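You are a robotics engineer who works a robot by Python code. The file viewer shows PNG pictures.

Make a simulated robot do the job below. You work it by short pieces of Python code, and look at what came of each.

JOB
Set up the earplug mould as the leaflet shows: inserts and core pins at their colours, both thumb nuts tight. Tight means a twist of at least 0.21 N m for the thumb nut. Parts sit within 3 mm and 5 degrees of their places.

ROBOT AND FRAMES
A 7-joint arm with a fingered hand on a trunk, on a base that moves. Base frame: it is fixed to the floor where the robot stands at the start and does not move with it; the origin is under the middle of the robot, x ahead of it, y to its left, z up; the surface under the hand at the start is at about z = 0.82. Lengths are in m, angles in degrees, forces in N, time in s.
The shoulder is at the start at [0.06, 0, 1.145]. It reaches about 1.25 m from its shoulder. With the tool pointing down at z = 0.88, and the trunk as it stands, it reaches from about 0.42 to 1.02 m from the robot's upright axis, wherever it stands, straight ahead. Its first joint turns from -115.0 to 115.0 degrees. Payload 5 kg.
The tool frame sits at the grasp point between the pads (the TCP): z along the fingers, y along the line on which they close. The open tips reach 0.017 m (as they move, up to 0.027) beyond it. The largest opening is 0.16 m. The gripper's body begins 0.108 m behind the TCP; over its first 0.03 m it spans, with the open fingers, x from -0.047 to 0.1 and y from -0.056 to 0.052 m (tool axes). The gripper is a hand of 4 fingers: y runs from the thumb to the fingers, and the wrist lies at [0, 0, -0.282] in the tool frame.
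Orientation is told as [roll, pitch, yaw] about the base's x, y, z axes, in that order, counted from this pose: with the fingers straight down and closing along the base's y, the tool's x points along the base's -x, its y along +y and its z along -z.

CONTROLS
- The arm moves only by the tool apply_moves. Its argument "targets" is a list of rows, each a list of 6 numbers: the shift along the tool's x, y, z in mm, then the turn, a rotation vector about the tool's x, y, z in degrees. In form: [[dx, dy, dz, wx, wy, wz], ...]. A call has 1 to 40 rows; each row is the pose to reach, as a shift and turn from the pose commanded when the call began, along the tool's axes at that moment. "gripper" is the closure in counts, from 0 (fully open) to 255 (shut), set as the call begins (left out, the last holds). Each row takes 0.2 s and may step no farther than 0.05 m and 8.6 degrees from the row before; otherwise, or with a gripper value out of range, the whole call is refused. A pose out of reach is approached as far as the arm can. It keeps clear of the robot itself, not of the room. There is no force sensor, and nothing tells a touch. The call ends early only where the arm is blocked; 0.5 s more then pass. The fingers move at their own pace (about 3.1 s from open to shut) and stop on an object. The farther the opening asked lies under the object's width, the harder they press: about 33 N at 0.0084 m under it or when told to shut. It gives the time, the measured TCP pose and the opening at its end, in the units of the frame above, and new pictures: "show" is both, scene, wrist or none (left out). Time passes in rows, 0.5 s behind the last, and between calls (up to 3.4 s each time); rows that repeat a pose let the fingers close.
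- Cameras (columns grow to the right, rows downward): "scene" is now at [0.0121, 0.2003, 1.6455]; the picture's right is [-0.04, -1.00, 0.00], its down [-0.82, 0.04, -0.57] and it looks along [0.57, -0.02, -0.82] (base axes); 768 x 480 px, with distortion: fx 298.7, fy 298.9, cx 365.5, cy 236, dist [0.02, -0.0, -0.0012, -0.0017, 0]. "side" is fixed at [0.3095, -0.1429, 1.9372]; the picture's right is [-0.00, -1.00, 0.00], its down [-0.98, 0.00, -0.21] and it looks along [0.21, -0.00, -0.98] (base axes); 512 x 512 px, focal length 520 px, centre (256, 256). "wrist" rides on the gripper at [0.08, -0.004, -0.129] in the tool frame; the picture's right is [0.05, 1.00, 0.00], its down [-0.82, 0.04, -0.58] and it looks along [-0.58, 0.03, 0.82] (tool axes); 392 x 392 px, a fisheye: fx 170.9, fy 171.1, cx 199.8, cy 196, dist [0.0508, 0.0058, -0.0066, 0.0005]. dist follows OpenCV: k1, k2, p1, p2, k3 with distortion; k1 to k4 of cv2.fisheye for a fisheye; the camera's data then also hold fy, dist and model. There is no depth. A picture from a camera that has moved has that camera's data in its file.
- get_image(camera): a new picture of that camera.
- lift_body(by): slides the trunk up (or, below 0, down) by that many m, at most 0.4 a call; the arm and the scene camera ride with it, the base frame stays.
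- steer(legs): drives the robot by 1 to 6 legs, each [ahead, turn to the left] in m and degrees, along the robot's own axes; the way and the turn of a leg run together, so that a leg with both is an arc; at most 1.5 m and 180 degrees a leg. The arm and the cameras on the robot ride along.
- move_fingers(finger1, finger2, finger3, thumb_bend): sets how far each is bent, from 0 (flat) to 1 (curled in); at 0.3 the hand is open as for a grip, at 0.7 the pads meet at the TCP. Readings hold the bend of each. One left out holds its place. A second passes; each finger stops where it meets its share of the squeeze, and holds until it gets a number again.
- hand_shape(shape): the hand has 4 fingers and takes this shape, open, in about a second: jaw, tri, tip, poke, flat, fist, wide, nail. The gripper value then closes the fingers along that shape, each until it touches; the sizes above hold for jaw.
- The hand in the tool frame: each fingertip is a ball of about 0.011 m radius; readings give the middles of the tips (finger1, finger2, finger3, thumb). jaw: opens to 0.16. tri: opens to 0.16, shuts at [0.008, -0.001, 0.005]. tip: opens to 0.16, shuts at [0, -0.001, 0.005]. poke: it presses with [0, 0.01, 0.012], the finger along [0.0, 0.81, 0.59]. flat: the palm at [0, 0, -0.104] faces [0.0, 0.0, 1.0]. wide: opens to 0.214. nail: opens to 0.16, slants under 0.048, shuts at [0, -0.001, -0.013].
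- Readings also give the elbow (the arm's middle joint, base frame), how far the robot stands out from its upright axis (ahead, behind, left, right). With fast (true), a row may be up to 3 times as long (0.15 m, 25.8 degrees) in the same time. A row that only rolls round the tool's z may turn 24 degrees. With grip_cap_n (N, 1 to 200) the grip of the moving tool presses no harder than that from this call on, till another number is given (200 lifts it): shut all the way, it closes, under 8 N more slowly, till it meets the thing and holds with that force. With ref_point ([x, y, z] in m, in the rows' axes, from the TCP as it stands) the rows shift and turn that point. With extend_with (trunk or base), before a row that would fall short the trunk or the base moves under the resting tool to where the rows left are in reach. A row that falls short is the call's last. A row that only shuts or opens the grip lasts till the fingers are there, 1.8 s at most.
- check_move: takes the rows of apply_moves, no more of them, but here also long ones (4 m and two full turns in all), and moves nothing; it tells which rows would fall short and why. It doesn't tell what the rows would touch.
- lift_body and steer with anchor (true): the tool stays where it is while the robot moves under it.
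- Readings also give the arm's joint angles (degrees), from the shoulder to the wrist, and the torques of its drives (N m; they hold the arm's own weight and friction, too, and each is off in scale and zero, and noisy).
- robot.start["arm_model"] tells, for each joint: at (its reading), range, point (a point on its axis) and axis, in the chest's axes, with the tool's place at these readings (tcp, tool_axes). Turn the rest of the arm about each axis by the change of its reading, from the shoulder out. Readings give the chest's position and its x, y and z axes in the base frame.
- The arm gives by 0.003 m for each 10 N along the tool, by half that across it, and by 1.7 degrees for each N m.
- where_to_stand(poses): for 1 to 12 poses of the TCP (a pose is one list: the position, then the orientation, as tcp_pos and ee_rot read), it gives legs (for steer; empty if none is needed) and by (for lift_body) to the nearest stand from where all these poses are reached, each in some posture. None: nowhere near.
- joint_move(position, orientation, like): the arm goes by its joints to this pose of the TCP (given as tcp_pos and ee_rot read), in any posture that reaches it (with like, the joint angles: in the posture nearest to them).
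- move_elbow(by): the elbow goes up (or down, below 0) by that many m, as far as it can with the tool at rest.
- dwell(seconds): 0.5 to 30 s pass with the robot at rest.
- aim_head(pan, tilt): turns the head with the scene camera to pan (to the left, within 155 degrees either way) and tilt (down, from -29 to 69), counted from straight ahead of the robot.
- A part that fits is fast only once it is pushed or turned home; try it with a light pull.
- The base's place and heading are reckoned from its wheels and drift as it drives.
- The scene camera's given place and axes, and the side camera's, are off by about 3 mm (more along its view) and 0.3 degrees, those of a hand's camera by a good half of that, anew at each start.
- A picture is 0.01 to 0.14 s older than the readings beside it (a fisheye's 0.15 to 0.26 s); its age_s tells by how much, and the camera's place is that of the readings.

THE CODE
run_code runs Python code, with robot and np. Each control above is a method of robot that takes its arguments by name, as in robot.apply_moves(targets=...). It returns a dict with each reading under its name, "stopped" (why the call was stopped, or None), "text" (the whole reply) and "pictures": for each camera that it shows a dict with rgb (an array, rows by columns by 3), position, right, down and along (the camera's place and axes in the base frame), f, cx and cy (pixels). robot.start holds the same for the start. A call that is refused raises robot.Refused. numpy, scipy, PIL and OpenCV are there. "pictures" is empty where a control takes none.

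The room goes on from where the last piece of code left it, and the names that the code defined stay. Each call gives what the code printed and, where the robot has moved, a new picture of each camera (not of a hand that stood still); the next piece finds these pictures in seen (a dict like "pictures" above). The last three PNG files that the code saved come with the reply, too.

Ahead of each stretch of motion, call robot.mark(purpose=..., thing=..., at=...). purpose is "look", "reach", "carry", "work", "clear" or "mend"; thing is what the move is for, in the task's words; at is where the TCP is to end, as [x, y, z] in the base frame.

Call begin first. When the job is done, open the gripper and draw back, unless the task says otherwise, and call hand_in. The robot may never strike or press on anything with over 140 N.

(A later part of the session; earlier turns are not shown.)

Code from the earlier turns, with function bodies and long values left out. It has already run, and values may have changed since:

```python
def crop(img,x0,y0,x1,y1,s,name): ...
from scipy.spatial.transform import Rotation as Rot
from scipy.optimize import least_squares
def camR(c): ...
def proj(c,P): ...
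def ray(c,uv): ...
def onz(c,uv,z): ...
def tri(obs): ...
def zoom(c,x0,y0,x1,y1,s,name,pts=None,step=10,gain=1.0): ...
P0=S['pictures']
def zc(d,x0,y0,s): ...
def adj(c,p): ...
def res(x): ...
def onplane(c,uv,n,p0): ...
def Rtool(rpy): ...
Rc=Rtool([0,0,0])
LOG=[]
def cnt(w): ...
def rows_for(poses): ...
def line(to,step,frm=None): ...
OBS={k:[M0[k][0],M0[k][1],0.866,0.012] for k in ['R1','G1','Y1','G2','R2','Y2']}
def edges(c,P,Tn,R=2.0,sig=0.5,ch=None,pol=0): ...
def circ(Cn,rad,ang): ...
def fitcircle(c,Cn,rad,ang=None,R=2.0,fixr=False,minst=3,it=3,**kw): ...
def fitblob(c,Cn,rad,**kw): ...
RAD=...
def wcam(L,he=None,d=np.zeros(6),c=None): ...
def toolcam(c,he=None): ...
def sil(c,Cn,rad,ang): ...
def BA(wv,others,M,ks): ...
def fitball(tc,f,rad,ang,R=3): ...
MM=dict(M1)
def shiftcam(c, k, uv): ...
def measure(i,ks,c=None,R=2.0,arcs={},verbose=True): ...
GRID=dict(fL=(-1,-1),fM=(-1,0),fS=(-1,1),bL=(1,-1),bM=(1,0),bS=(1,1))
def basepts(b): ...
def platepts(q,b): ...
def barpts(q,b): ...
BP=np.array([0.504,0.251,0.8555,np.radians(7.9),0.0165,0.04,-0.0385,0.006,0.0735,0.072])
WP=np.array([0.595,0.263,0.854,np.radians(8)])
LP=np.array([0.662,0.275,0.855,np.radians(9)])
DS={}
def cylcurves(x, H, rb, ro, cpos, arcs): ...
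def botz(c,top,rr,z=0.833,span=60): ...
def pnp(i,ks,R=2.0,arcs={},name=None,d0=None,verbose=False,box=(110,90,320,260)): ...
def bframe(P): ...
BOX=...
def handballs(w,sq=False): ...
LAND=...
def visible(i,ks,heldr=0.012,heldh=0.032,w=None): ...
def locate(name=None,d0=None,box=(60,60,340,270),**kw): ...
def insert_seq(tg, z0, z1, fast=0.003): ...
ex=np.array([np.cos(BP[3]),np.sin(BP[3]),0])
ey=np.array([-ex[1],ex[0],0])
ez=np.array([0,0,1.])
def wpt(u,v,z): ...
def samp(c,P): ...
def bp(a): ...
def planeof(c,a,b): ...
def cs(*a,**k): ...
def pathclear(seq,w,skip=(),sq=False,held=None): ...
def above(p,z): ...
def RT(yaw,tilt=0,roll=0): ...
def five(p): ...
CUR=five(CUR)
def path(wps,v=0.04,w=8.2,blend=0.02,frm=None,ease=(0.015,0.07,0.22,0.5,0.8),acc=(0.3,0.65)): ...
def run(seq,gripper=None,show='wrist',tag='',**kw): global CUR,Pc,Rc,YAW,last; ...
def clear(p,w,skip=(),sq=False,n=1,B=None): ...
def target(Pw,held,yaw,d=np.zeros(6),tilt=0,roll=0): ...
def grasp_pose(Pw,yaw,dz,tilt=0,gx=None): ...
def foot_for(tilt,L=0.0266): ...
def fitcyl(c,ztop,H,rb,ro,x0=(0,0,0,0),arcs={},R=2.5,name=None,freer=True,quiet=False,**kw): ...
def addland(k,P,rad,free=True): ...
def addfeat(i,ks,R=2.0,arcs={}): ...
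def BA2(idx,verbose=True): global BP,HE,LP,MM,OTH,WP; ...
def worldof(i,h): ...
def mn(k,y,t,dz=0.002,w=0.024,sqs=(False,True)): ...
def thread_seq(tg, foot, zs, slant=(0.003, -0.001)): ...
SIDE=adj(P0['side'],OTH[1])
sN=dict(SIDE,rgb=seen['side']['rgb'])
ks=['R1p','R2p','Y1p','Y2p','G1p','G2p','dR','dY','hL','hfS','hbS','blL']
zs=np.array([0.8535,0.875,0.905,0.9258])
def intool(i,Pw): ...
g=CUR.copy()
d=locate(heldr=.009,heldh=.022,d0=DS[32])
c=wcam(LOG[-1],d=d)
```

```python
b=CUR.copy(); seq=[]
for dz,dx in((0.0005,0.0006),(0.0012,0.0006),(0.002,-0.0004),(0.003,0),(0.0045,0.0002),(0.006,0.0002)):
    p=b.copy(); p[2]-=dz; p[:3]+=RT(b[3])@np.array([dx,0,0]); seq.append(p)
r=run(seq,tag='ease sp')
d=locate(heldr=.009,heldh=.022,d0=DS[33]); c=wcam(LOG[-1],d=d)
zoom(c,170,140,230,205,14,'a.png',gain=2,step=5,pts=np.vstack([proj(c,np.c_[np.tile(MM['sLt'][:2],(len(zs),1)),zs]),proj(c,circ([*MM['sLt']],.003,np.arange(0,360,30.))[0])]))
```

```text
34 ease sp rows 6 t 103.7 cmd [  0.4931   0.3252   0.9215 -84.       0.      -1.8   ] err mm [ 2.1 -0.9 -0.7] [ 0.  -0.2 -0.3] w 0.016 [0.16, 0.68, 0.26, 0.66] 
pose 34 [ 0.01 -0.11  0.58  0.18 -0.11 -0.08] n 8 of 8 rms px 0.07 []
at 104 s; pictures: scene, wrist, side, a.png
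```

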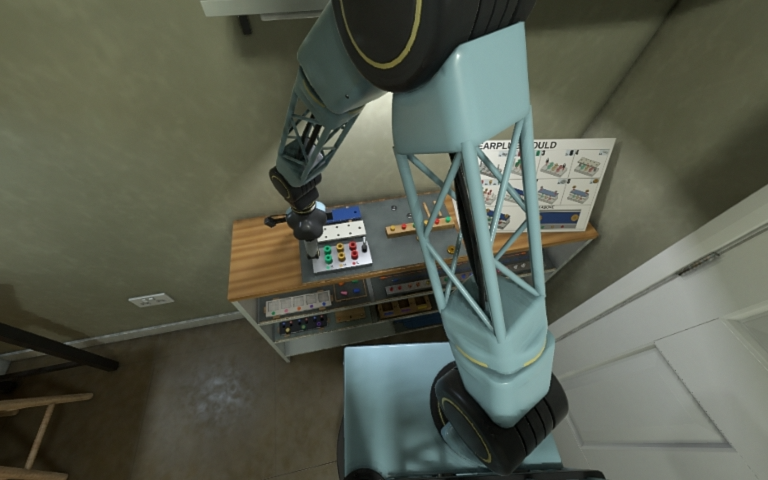

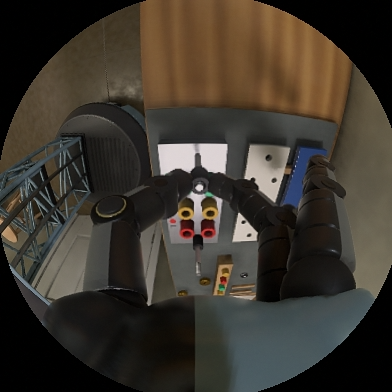

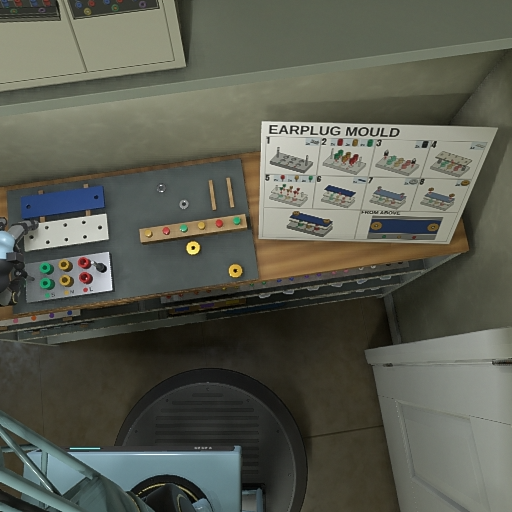

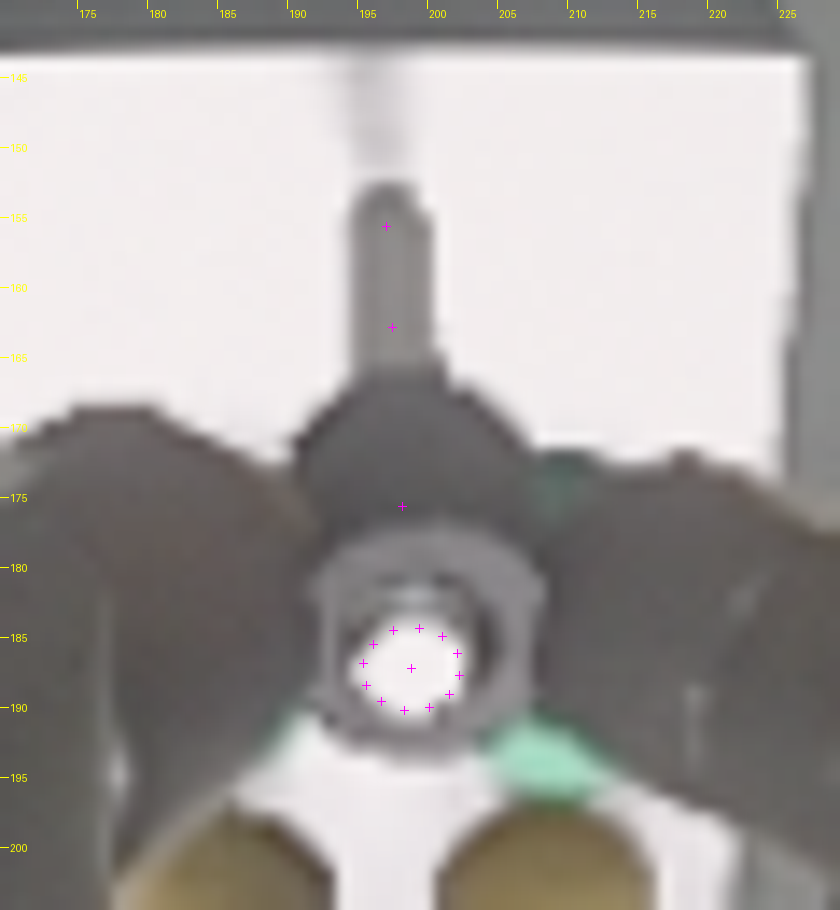

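```python
r=run(path([above(CUR,0.8765)],v=0.012,ease=(0.1,0.4,0.75),acc=(0.4,0.7)),tag='down sL')
zoom(wcam(LOG[-1]),150,130,250,235,8,'b.png',gain=1.6)
c17=wcam(LOG[17],d=DS[17]); c20=wcam(LOG[20],d=DS[20]); c25=wcam(LOG[25],d=DS[25]); c29=wcam(LOG[29],d=DS[29])
def fitline(c,A,B,dirn,R=2.0,n=14,**kw):
    """offset of the straight edge A-B along dirn"""
    o=0.; t=np.linspace(0,1,n)[:,None]; Tn=np.tile((B-A)/np.linalg.norm(B-A),(n,1))
    for it in range(3):
        P=A+(B-A)*t; uv,nn,st=edges(c,P+o*dirn,Tn,R=R if it==0 else 1.0,**kw)
        s=least_squares(lambda y:((proj(c,P+y[0]/1e3*dirn)-uv)*nn).sum(1),[o*1e3],loss='soft_l1',f_scale=.2); o=s.x[0]/1e3
    return round(o*1e3,2),round(float(np.median(abs(s.fun))),2)
def ppt(q,u,v,dz=0): ca,sa=np.cos(q[3]),np.sin(q[3]); return np.array([q[0]+ca*u-sa*v,q[1]+sa*u+ca*v,q[2]+dz])
for nm,cc in(('17',c17),('25',c25),('20',c20)):
    print(nm,'white front',fitline(cc,ppt(WP,-.029,-.085),ppt(WP,-.029,-.03),-ex),'back',fitline(cc,ppt(WP,.029,-.085),ppt(WP,.029,-.055),ex),'right',fitline(cc,ppt(WP,-.025,-.09),ppt(WP,.025,-.09),-ey))
    print(nm,'blue front',fitline(cc,ppt(LP,-.0235,-.085),ppt(LP,-.0235,-.055),-ex),'back',fitline(cc,ppt(LP,.0235,-.085),ppt(LP,.0235,-.055),ex),'right',fitline(cc,ppt(LP,-.02,-.09),ppt(LP,.02,-.09),-ey))
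print('white left',fitline(c29,ppt(WP,-.025,.09),ppt(WP,.025,.09),ey))
print('thick white',fitline(c20,ppt(WP,-.025,-.09,-.008),ppt(WP,.02,-.09,-.008),-ez),'blue',fitline(c20,ppt(LP,-.02,-.09,-.008),ppt(LP,.02,-.09,-.008),-ez))
zoom(c20,265,55,392,205,7,'a.png',gain=1.4)
for i in(17,25):
    cc=wcam(LOG[i],d=DS[i]); print([(k,round(fitcircle(cc,MM[k],RAD[k],R=1.2)[1]*2000,1)) for k in('hR','hfL','hbL','hfM','blR') if np.hypot(*(proj(cc,MM[k])[0]-196))<185])
```

```text
35 down sL rows 7 t 105.3 cmd [  0.4931   0.3252   0.8765 -84.       0.      -1.8   ] err mm [ 1.   0.  -1.6] [ 0.  -0.2 -0.3] w 0.016 [0.16, 0.68, 0.26, 0.66] 
17 white front (np.float64(0.15), 0.06) back (np.float64(0.02), 0.08) right (np.float64(-0.12), 0.09)
17 blue front (np.float64(0.94), 0.33) back (np.float64(1.52), 0.06) right (np.float64(-0.21), 0.15)
25 white front (np.float64(0.09), 0.12) back (np.float64(0.13), 0.07) right (np.float64(-0.16), 0.13)
25 blue front (np.float64(1.39), 0.14) back (np.float64(1.66), 0.14) right (np.float64(0.27), 0.2)
20 white front (np.float64(-0.19), 0.05) back (np.float64(-0.03), 0.06) right (np.float64(-0.09), 0.03)
20 blue front (np.float64(1.57), 0.19) back (np.float64(1.41), 0.06) right (np.float64(0.04), 0.06)
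white left (np.float64(0.9), 0.53)
thick white (np.float64(-0.33), 0.04) blue (np.float64(-0.47), 0.12)
[('hR', np.float64(9.2)), ('hfL', np.float64(8.0)), ('hbL', np.float64(8.3)), ('hfM', np.float64(8.3)), ('blR', np.float64(9.4))]
[('hR', np.float64(8.8)), ('hfL', np.float64(7.9)), ('hbL', np.float64(8.0)), ('hfM', np.float64(7.9)), ('blR', np.float64(10.1))]
at 105 s; pictures: scene, wrist, side, b.png, a.png
```

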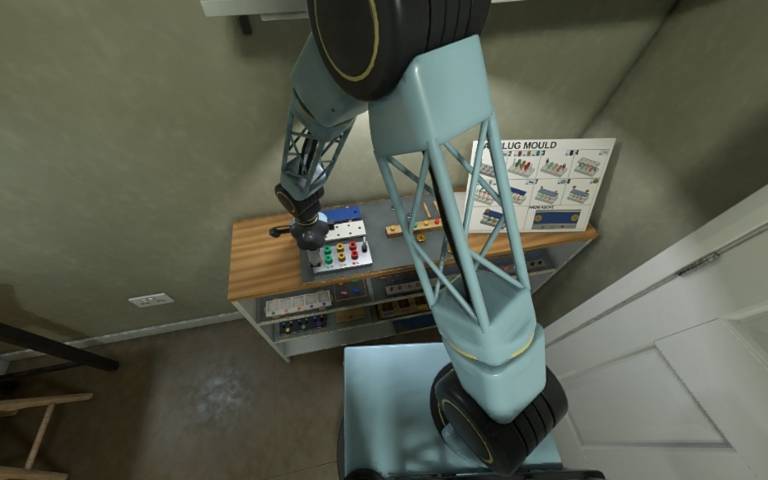

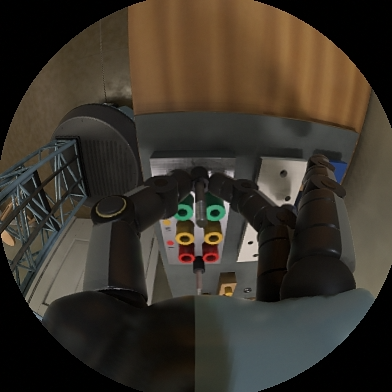

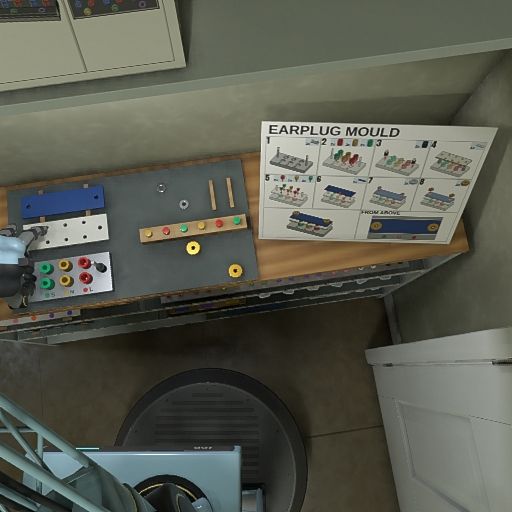

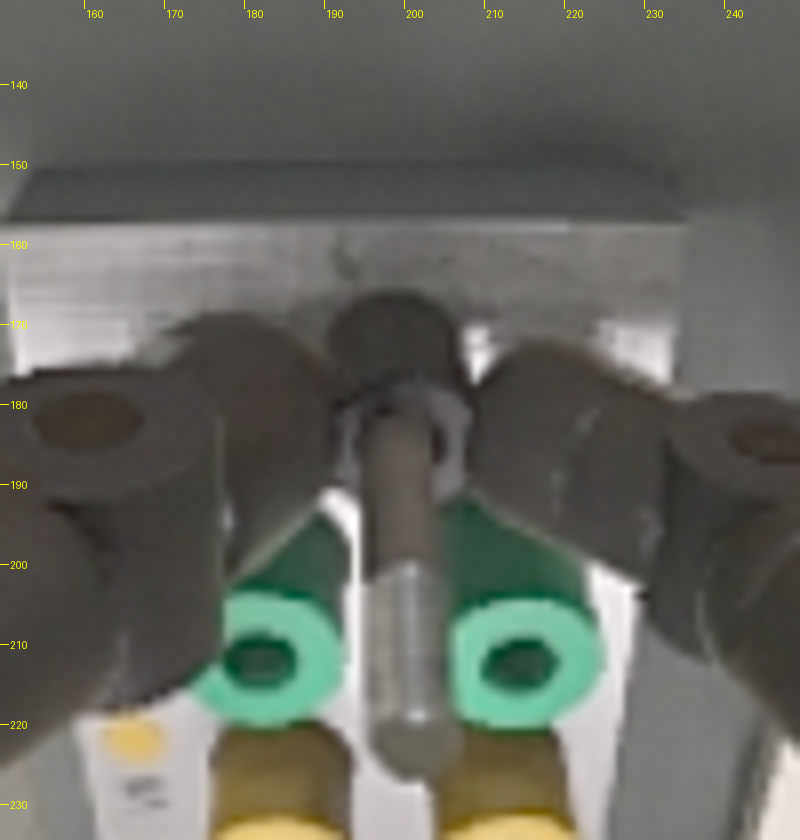

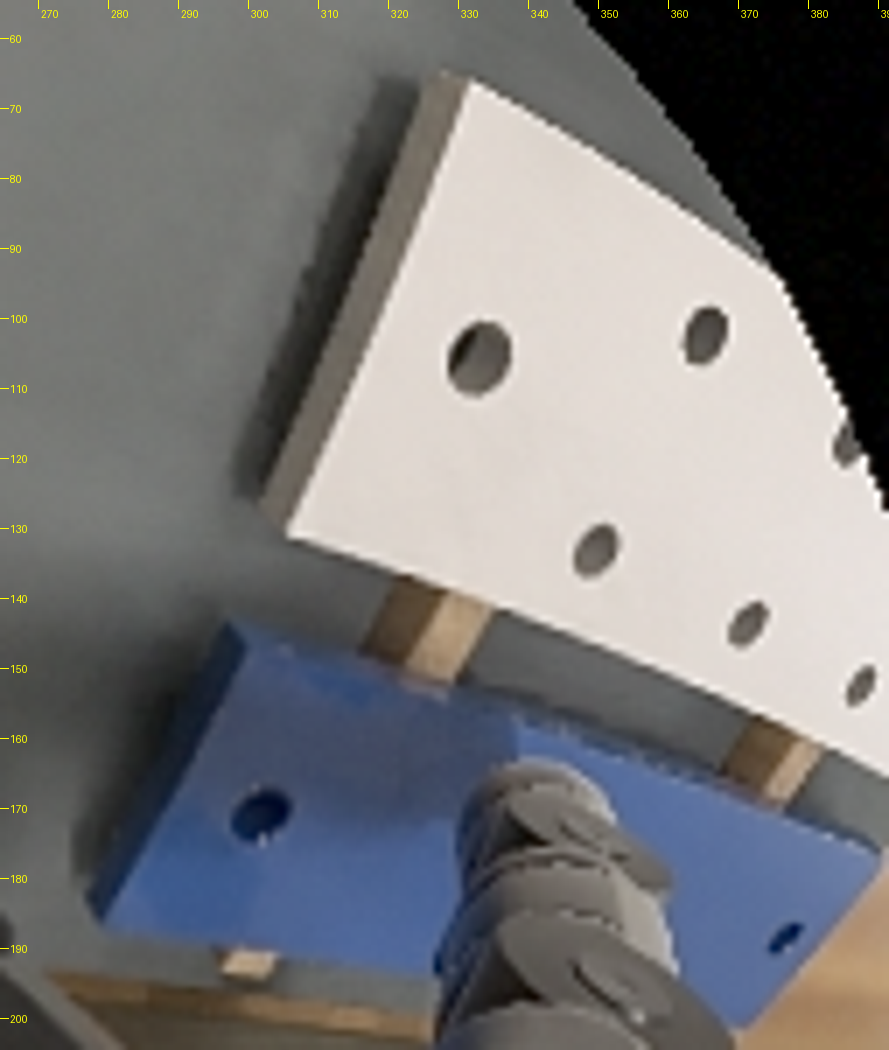

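```python
OBS['spL']=[*MM['sLt'][:2],0.8755,0.008]
BOX['blue']=[.137,.187,-.089,.091,LP[2]]
yw=np.degrees(WP[3])
g=np.r_[WP[:2]-(Rtool([0,0,yw])@np.array([-0.001,0,0]))[:2],0.895,yw,0,0]
w1=above(CUR,0.965); w1[5]=0
seq=[above(CUR,CUR[2]+0.0003)]*2+path([w1,[0.58,0.275,0.965,-10],above(g,0.94),g],v=0.04,blend=[0.02,0.02,0.02])
if min(pathclear(seq[:6],0.05,skip=['sLt','spL']),pathclear(seq,0.16,skip=['spL']),pathclear(seq,0.1,skip=['spL']))>=2:
    robot.mark(purpose="reach",thing="white plate",at=[float(g[0]),float(g[1]),0.848])
    r=run(seq,gripper=0,tag='over white'); print(r['fingertips'])
    r=robot.hand_shape(shape='wide'); print(r['time_s'],r['grip_width'],r['bend'],r['fingertips'])
    d=locate('a.png',heldr=0,w=0.16,box=(40,60,360,270))
```

```text
min clearance (5, 'base', [0.493, 0.325, 0.877, -84.0, 0.0, -1.8])
min clearance (11, 'white', [0.493, 0.325, 0.877, -84.0, 0.0, -1.8])
min clearance (9, 'base', [0.493, 0.325, 0.877, -84.0, 0.0, -1.8])
36 over white rows 21 t 112.4 cmd [0.5946 0.2642 0.895  8.3073 0.     0.    ] err mm [ 0.7 -0.4 -0.7] [-0.2  0.3 -0. ] w 0.1601 [0.02, 0.3, 0.01, 0.3] 
[[0.0303, 0.1235, -0.0147], [-0.0001, 0.0904, 0.0068], [-0.0301, 0.125, -0.0153], [0.0007, -0.0922, 0.0037]]
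113.3 0.2134 [0.07, 0.08, 0.08, 0.0] [[0.0294, 0.1195, -0.0109], [-0.0004, 0.1189, -0.0111], [-0.0296, 0.1184, -0.0113], [-0.0001, -0.1186, -0.0156]]
pose 36 [-0.39  0.35  1.55 -0.11  0.2   0.07] n 21 of 21 rms px 0.15 []
at 113 s; pictures: scene, wrist, side, a.png
```

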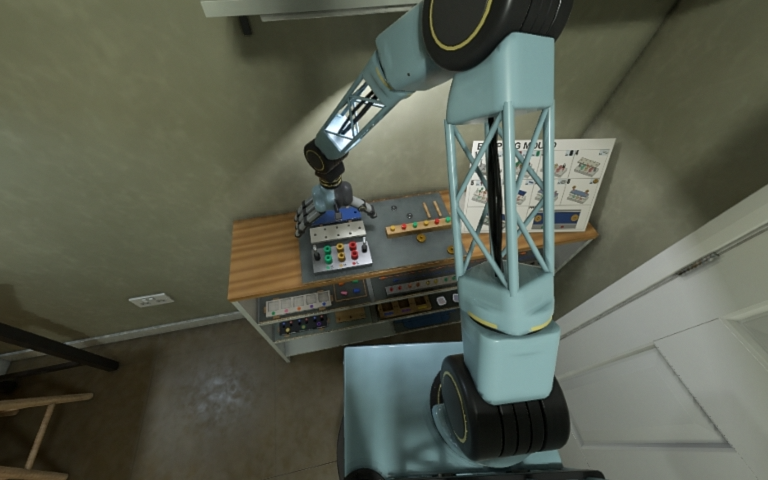

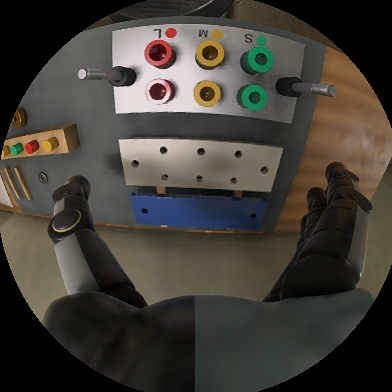

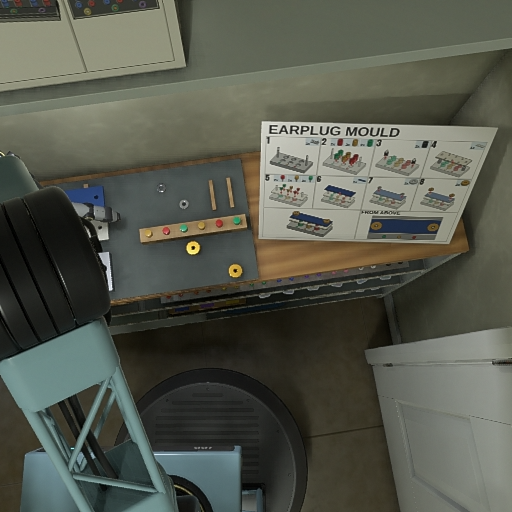

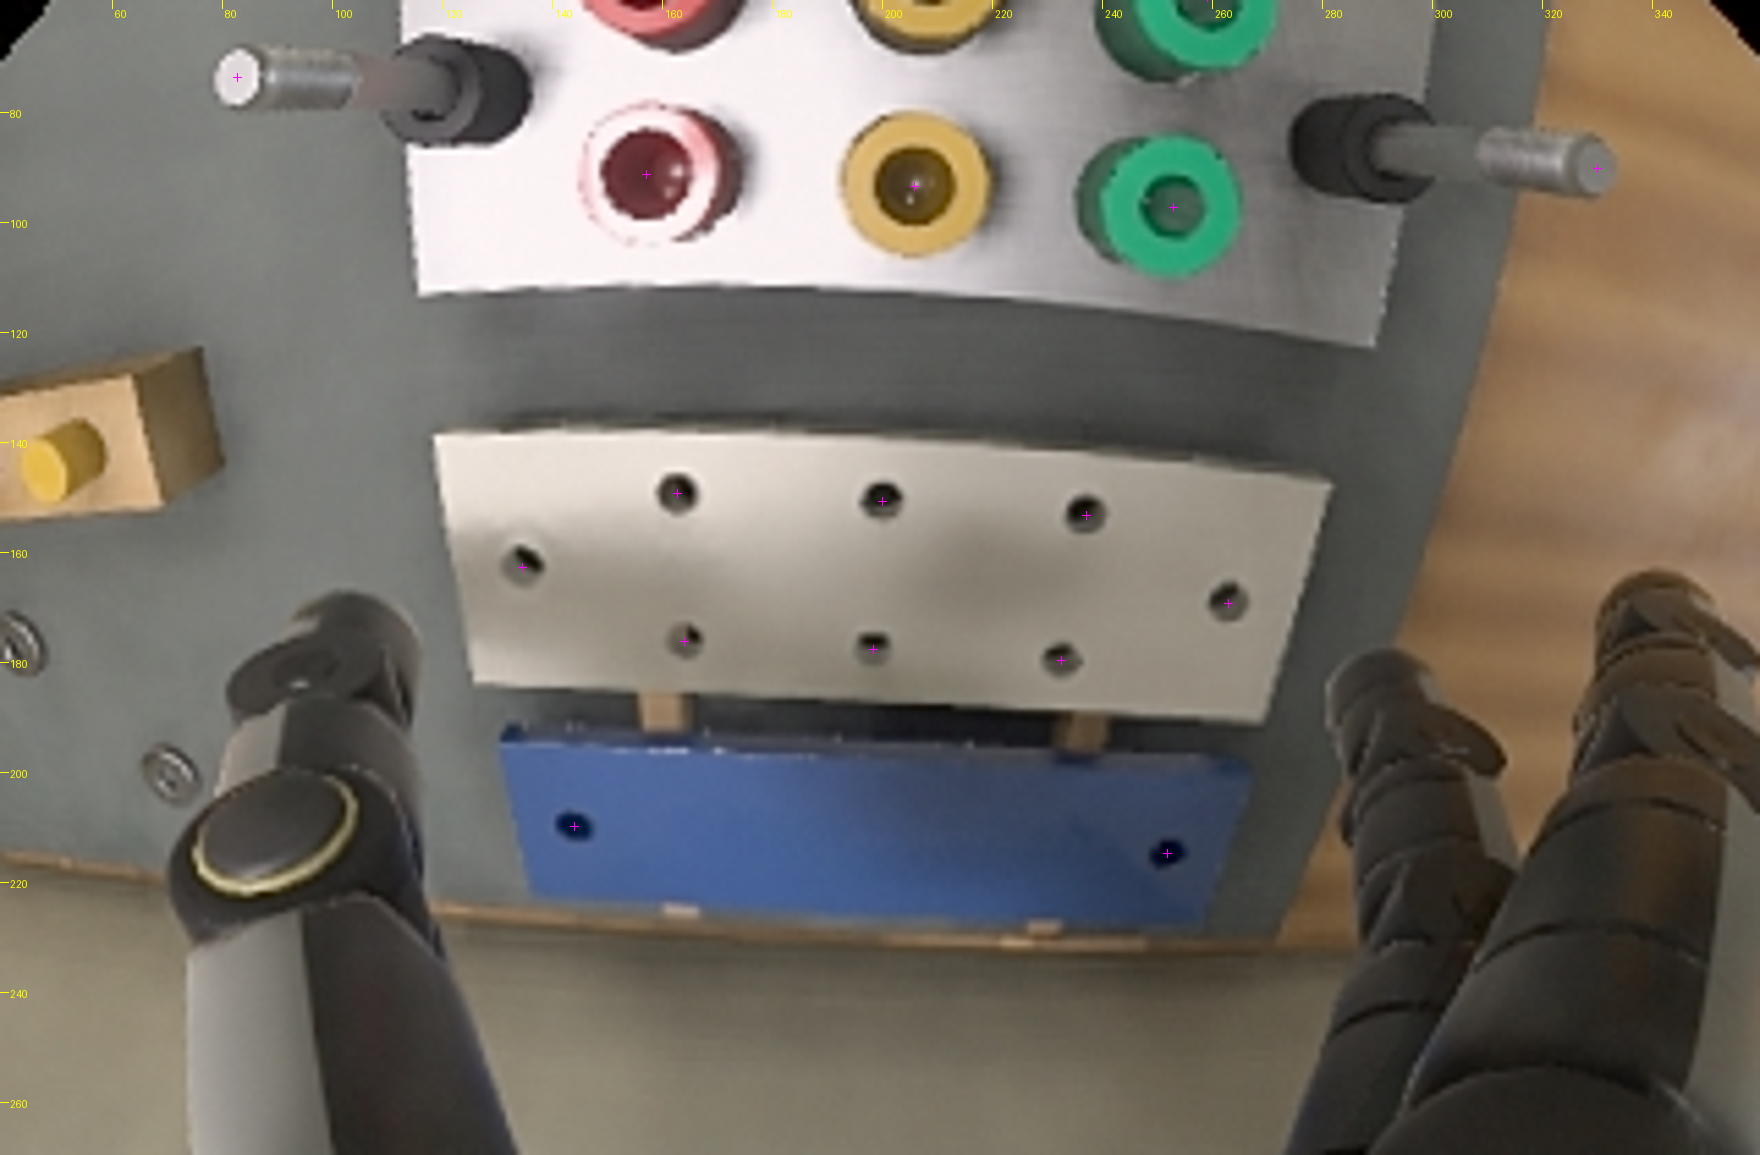

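```python
IDX=[0,1,2,4,5,7,8,10,12,13,15,17,18,20,22,25,26,29,32,36]
BA2(IDX)
def cw(w): return int(round(255*(1-w/0.214)))
yw=np.degrees(WP[3])
g=np.r_[WP[:2]-(Rtool([0,0,yw])@np.array([-0.001,0,0]))[:2]-DS[36][:2],0.8475,yw,0,0]
r=run(path([g],v=0.02),gripper=cw(0.192),tag='at white'); print(r['fingertips'])
d=locate(heldr=0,w=0.19); c=wcam(LOG[-1],d=d); tc=toolcam(c)
print('plate in tool',intool(len(LOG)-1,WP[:3])*1e3)
ft=np.array(r['fingertips'])
pts=np.vstack([proj(tc,sil(tc,f,0.011,np.arange(0,360,20.))[0]) for f in ft])
zoom(c,50,120,380,300,5,'a.png',pts=pts,gain=1.6,step=20)
```

```text
HE [-0.9473  0.1645  1.1004 -0.0801 -0.0926 -0.2176] rms 0.6388587740207048
BP [ 0.5033  0.2518  0.8536  0.1474  0.0165  0.04   -0.0389  0.0061  0.074   0.0724] 8.44813676700203
WP [0.5956 0.2643 0.8515 0.1446] 8.284615932583261 LP [0.6642 0.277  0.8516 0.1424] 8.16128476323392
26 [-0.1661 -0.1229 -0.1541 -0.2627  0.0315 -0.0889]
29 [ 0.2696  0.5843  0.52    0.1291 -0.0134  0.1761]
32 [-0.5774 -0.3462 -2.1433 -0.0821 -0.0392 -0.0361]
36 [-0.2946  0.3754  1.5866 -0.0898  0.2273  0.0773]
37 at white rows 7 t 114.9 cmd [0.5949 0.2638 0.8475 8.2846 0.     0.    ] err mm [0.6 0.2 1. ] [-0.1  0.2  0. ] w 0.1913 [0.18, 0.18, 0.18, 0.05] 
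[[0.0296, 0.106, -0.0043], [-0.0004, 0.1055, -0.0044], [-0.029, 0.1064, -0.0039], [-0.0003, -0.1089, -0.0065]]
pose 37 [ 0.29 -0.19  0.02 -0.13  0.17  0.06] n 15 of 16 rms px 0.12 ['hL']
plate in tool [-0.4922  0.6386 -4.0272]
at 115 s; pictures: scene, wrist, side, a.png
```

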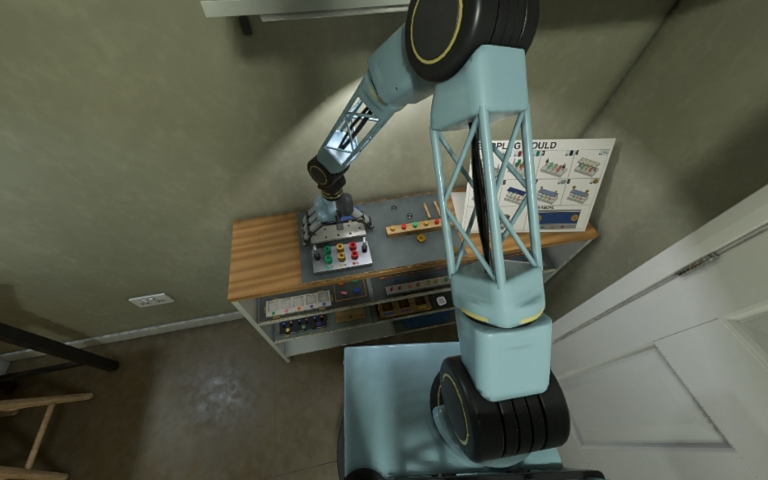

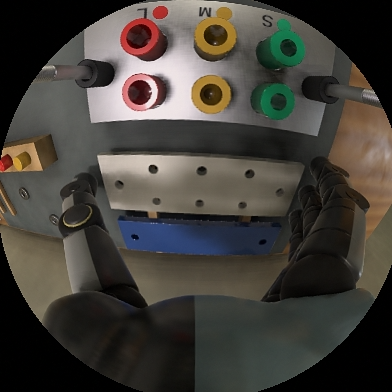

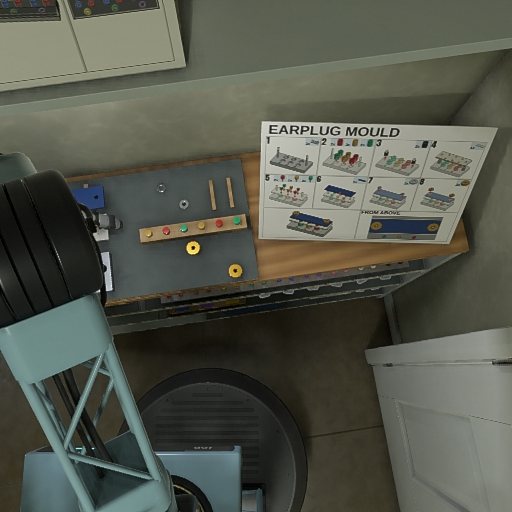

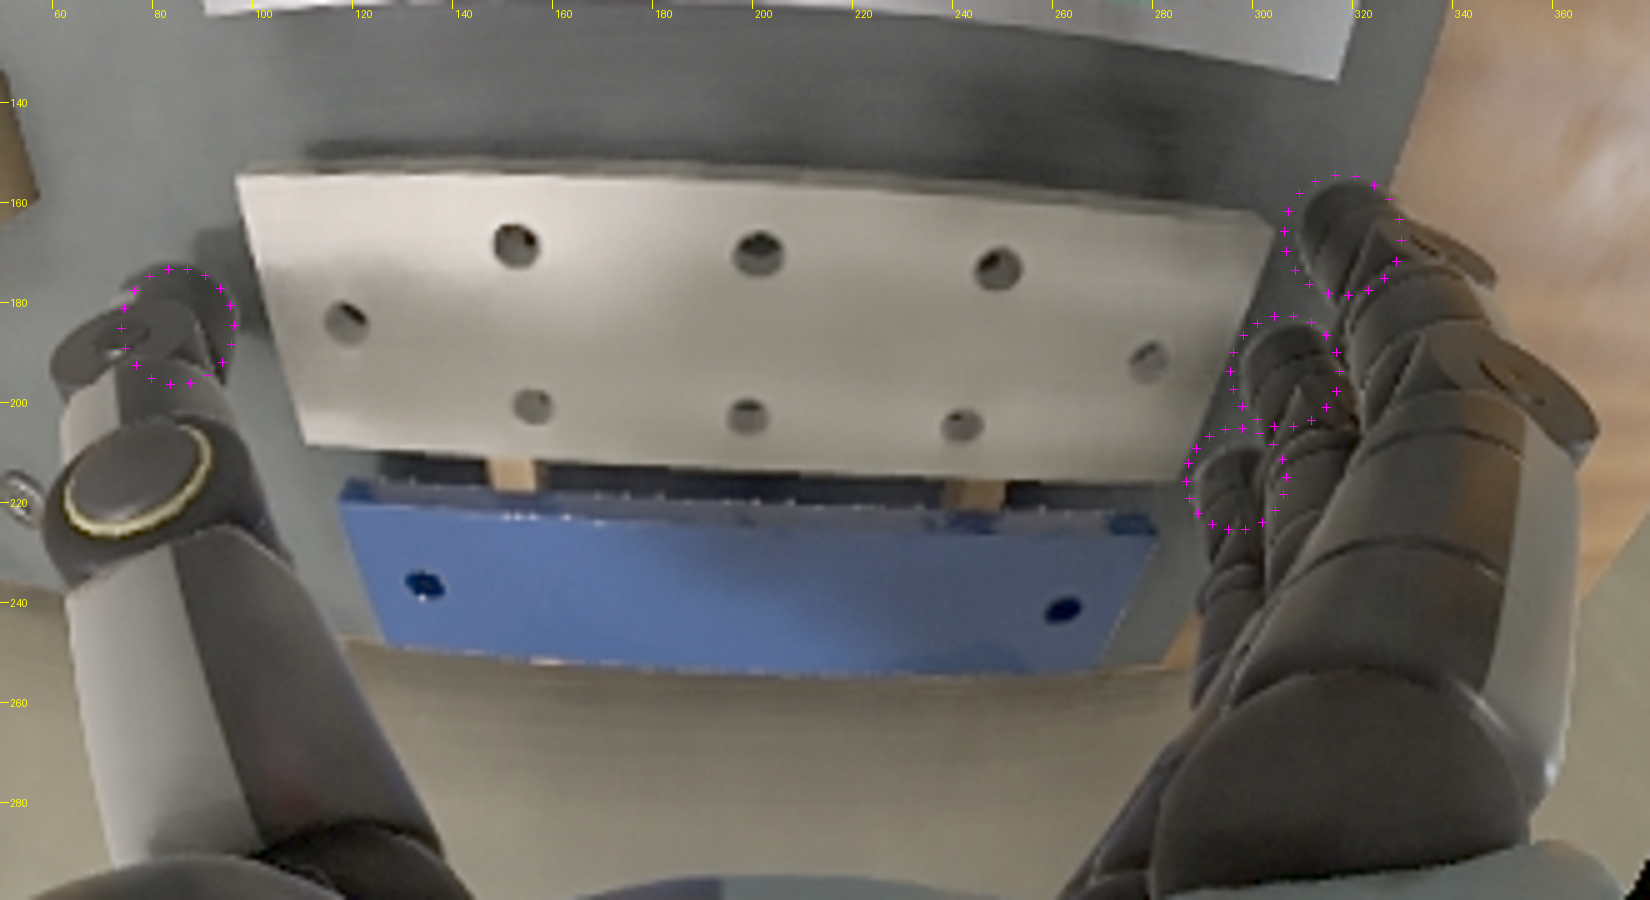

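```python
g2=above(CUR,0.8455)
r=run([g2]*6+path([above(g2,0.865)],v=0.012,frm=g2,ease=(0.1,0.4,0.8)),gripper=cw(0.16),grip_cap_n=22,tag='lift white'); print(r['fingertips'])
for k in list(LAND):
    if k[0]=='h': LAND.discard(k)
d=locate(heldr=0,w=0.18); c=wcam(LOG[-1],d=d); tc=toolcam(c)
def platemodel(kind):
    if kind=='white': return {**{'h'+k:np.array([-i*BP[4],j*BP[5],0]) for k,(i,j) in GRID.items()},'hR':np.array([0,-BP[8],0]),'hL':np.array([0,BP[8],0])},0.029
    return {'blR':np.array([0,-BP[8],0]),'blL':np.array([0,BP[8],0])},0.025
def fitplate(c,kind,x0,R=2.5,name=None,edgesused=('front','back','right','left'),prior=None):
    tc=toolcam(c); H,hw=platemodel(kind); ang=np.radians(np.arange(0,360,20.)); Ps=[];Ts=[]
    for k,p in H.items():
        rad=0.0046 if k in('hR','hL','blR','blL') else 0.004
        Ps.append(np.c_[np.tile(p,(len(ang),1)),np.cos(ang),np.sin(ang),0*ang,0*ang+rad]); Ts.append(np.c_[-np.sin(ang),np.cos(ang),0*ang])
    E=dict(front=((hw,-.075),(hw,.075),(1,0)),back=((-hw,-.075),(-hw,.075),(-1,0)),right=((-hw+.004,-.09),(hw-.004,-.09),(0,-1)),left=((-hw+.004,.09),(hw-.004,.09),(0,1)))
    for k in edgesused:
        a,b,nn=map(np.array,E[k]); n=24 if k in('front','back') else 10; t=np.linspace(0,1,n)[:,None]; P=a+(b-a)*t
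        Ps.append(np.c_[P,np.zeros(n),np.tile(nn,(n,1)),np.zeros(n),np.zeros(n)]); Ts.append(np.tile(np.r_[(b-a)/np.linalg.norm(b-a),0],(n,1)))
    Ps=np.vstack(Ps); Ts=np.vstack(Ts); ish=Ps[:,6]>0
    def cur(y):
        Rm=Rot.from_rotvec(np.radians(y[3:6])).as_matrix(); return (Ps[:,:3]+Ps[:,3:6]*(Ps[:,6]+np.where(ish,y[6],y[7])/1e3)[:,None])@Rm.T+y[:3]/1e3,Ts@Rm.T
    y=np.r_[x0,0,0.]; sg=np.array([5,5,3,2,2,3,.5,.15]) if prior is None else np.r_[prior,.5,.15]; y0=y.copy()
    for it in range(4):
        P,Tn=cur(y); uv,n,st=edges(tc,P,Tn,R=R if it==0 else 1.2); wt=np.minimum(st/np.median(st),1)
        s=least_squares(lambda y:np.r_[wt*((proj(tc,cur(y)[0])-uv)*n).sum(1),0.3*(y-y0)/sg],y,loss='soft_l1',f_scale=.2); y=s.x
    if name: zoom(c,70,110,340,260,6,name,pts=uv,gain=1.2,step=20)
    print(kind,'in tool',y.round(2),'res',np.median(abs(s.fun)).round(2)); return y[:6]
y37=fitplate(LOG[37]['r']['pictures']['wrist'],'white',[-.5,.6,-4,0,0,0])
yp=fitplate(c,'white',[-.5,0,-5,0,0,0],name='a.png')
```

```text
38 lift white rows 11 t 117.3 cmd [0.5949 0.2638 0.865  8.2846 0.     0.    ] err mm [ 1.9 -0.8  0.5] [-0.1 -0.2 -0.1] w 0.1801 [0.23, 0.23, 0.23, 0.2] 
[[0.0301, 0.1001, -0.0003], [0.0001, 0.1, 0.0011], [-0.0302, 0.1001, 0.001], [0.0008, -0.0993, 0.0001]]
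pose 38 [ 0.71 -0.13 -1.67 -0.05 -0.26 -0.03] n 10 of 10 rms px 0.09 []
white in tool [-0.49  0.5  -4.07 -0.44 -0.17 -0.16  0.05  0.05] res 0.08
white in tool [-0.02  1.09 -5.44 -0.5   0.   -0.04  0.    0.06] res 0.1
at 117 s; pictures: scene, wrist, side, a.png
```

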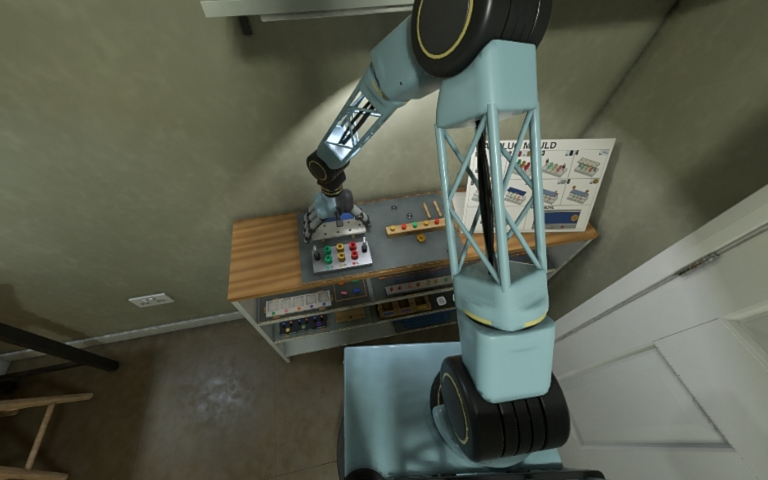

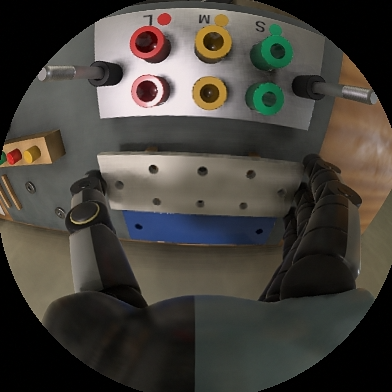

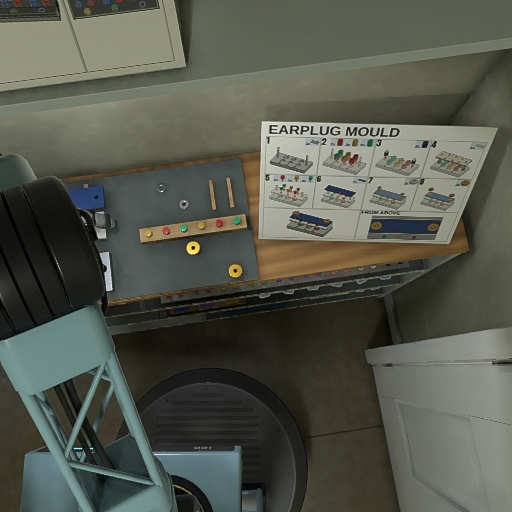

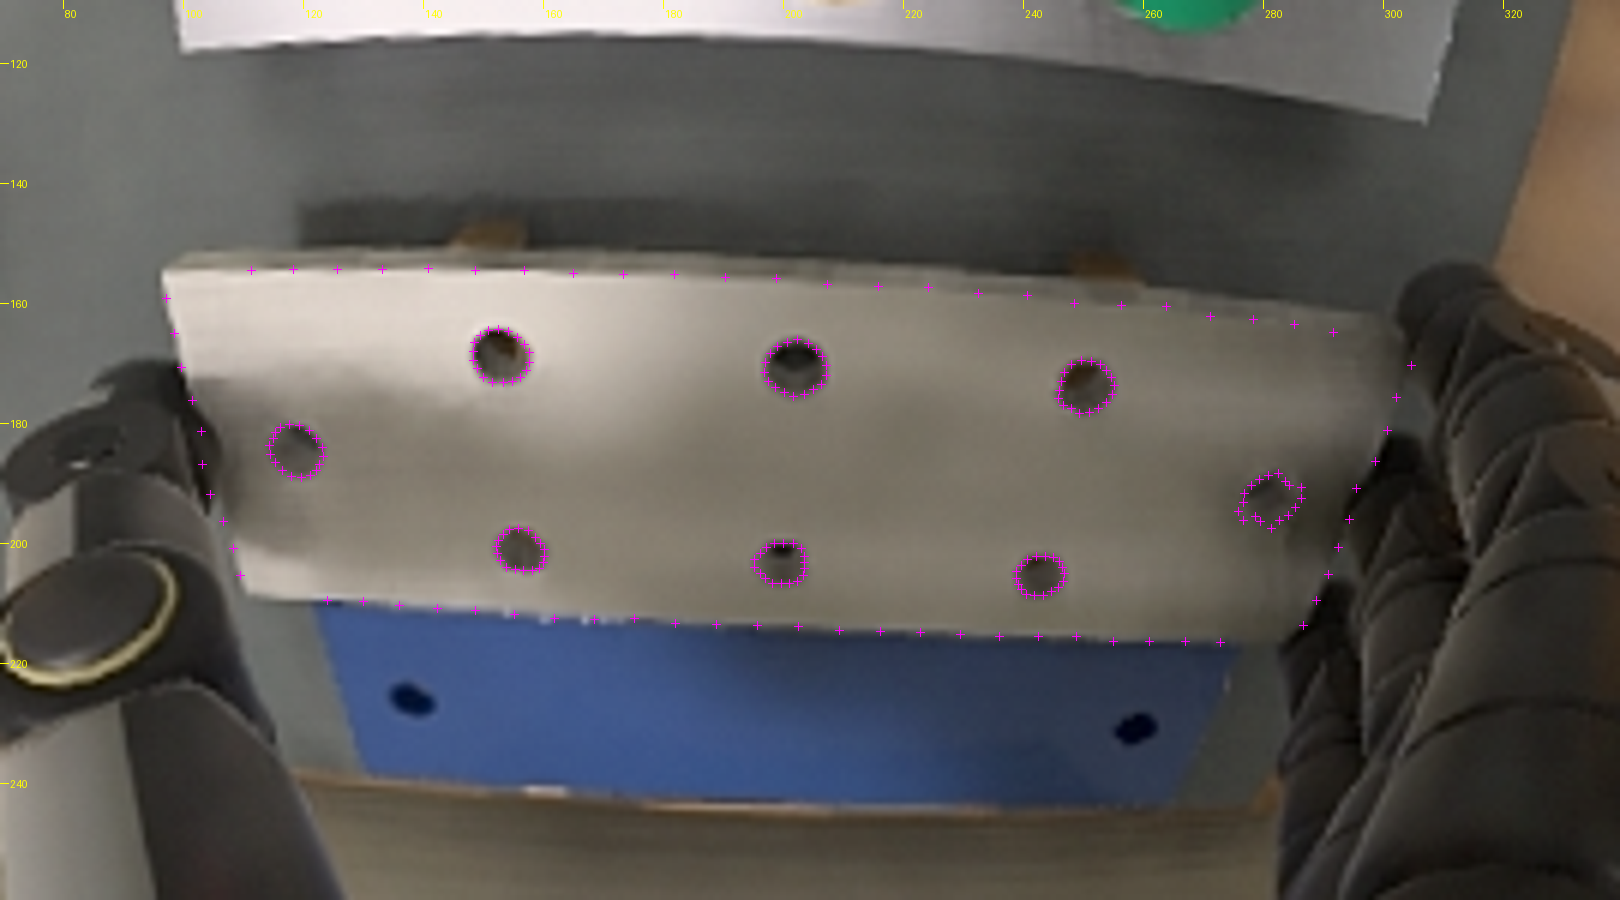

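```python
print('thumb inner',onplane(tc,[(106,198),(110,215),(114,232),(120,247),(125,260),(136,283)],np.array([1.,0,0]),[0.0,0,0])*1e3)
ANG=np.degrees(BP[3])
def plate_target(y,ztop,d=np.zeros(6),dyaw=0):
    # pose that puts the held plate's top centre over the base centre, level and aligned
    yaw=ANG+y[5]-np.degrees(d[5])+dyaw
    return target([BP[0],BP[1],ztop],y[:3]/1e3,yaw,d)
tg=plate_target(yp,MM['sRt'][2]+0.008+0.005); print(tg)
seq=path([above(CUR,0.952),above(tg,0.952),tg],v=0.03,blend=[0.02,0.012])
print([ (round(float(bframe(p[:3])[0]),3),round(float(p[2]),3)) for p in seq])
robot.mark(purpose="carry",thing="white plate",at=[float(tg[0]),float(tg[1]),0.9])
r=run(seq,tag='pre white'); print(r['fingertips'])
c=r['pictures']['wrist']; yp=fitplate(c,'white',yp)
zoom(wcam(LOG[-1]),70,80,340,260,6,'a.png',gain=1.2,step=20,pts=proj(wcam(LOG[-1]),[MM[k] for k in sorted(LAND)]))
```

```text
thumb inner [[  0.     -76.0064 -25.5315]
 [  0.     -63.5834 -45.0173]
 [  0.     -54.1976 -60.3467]
 [  0.     -46.1023 -71.3532]
 [  0.     -40.3517 -79.6719]
 [  0.     -30.9484 -92.2589]]
[0.5034 0.2507 0.9336 8.4052 0.     0.    ]
[(0.092, 0.874), (0.092, 0.892), (0.092, 0.92), (0.087, 0.947), (0.06, 0.952), (0.031, 0.952), (0.008, 0.952), (-0.0, 0.942), (-0.0, 0.936), (-0.0, 0.934), (-0.0, 0.934)]
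39 pre white rows 11 t 120.0 cmd [0.5034 0.2507 0.9336 8.4052 0.     0.    ] err mm [0.1 0.6 0.5] [-0.1 -0.  -0.1] w 0.1812 [0.23, 0.23, 0.23, 0.2] 
[[0.0301, 0.1001, -0.0003], [0.0001, 0.1, 0.0011], [-0.0302, 0.1001, 0.001], [0.0008, -0.0993, 0.0001]]
white in tool [ 0.03  0.89 -5.69 -0.56 -0.42  0.    0.06 -0.01] res 0.09
at 120 s; pictures: scene, wrist, side, a.png
```

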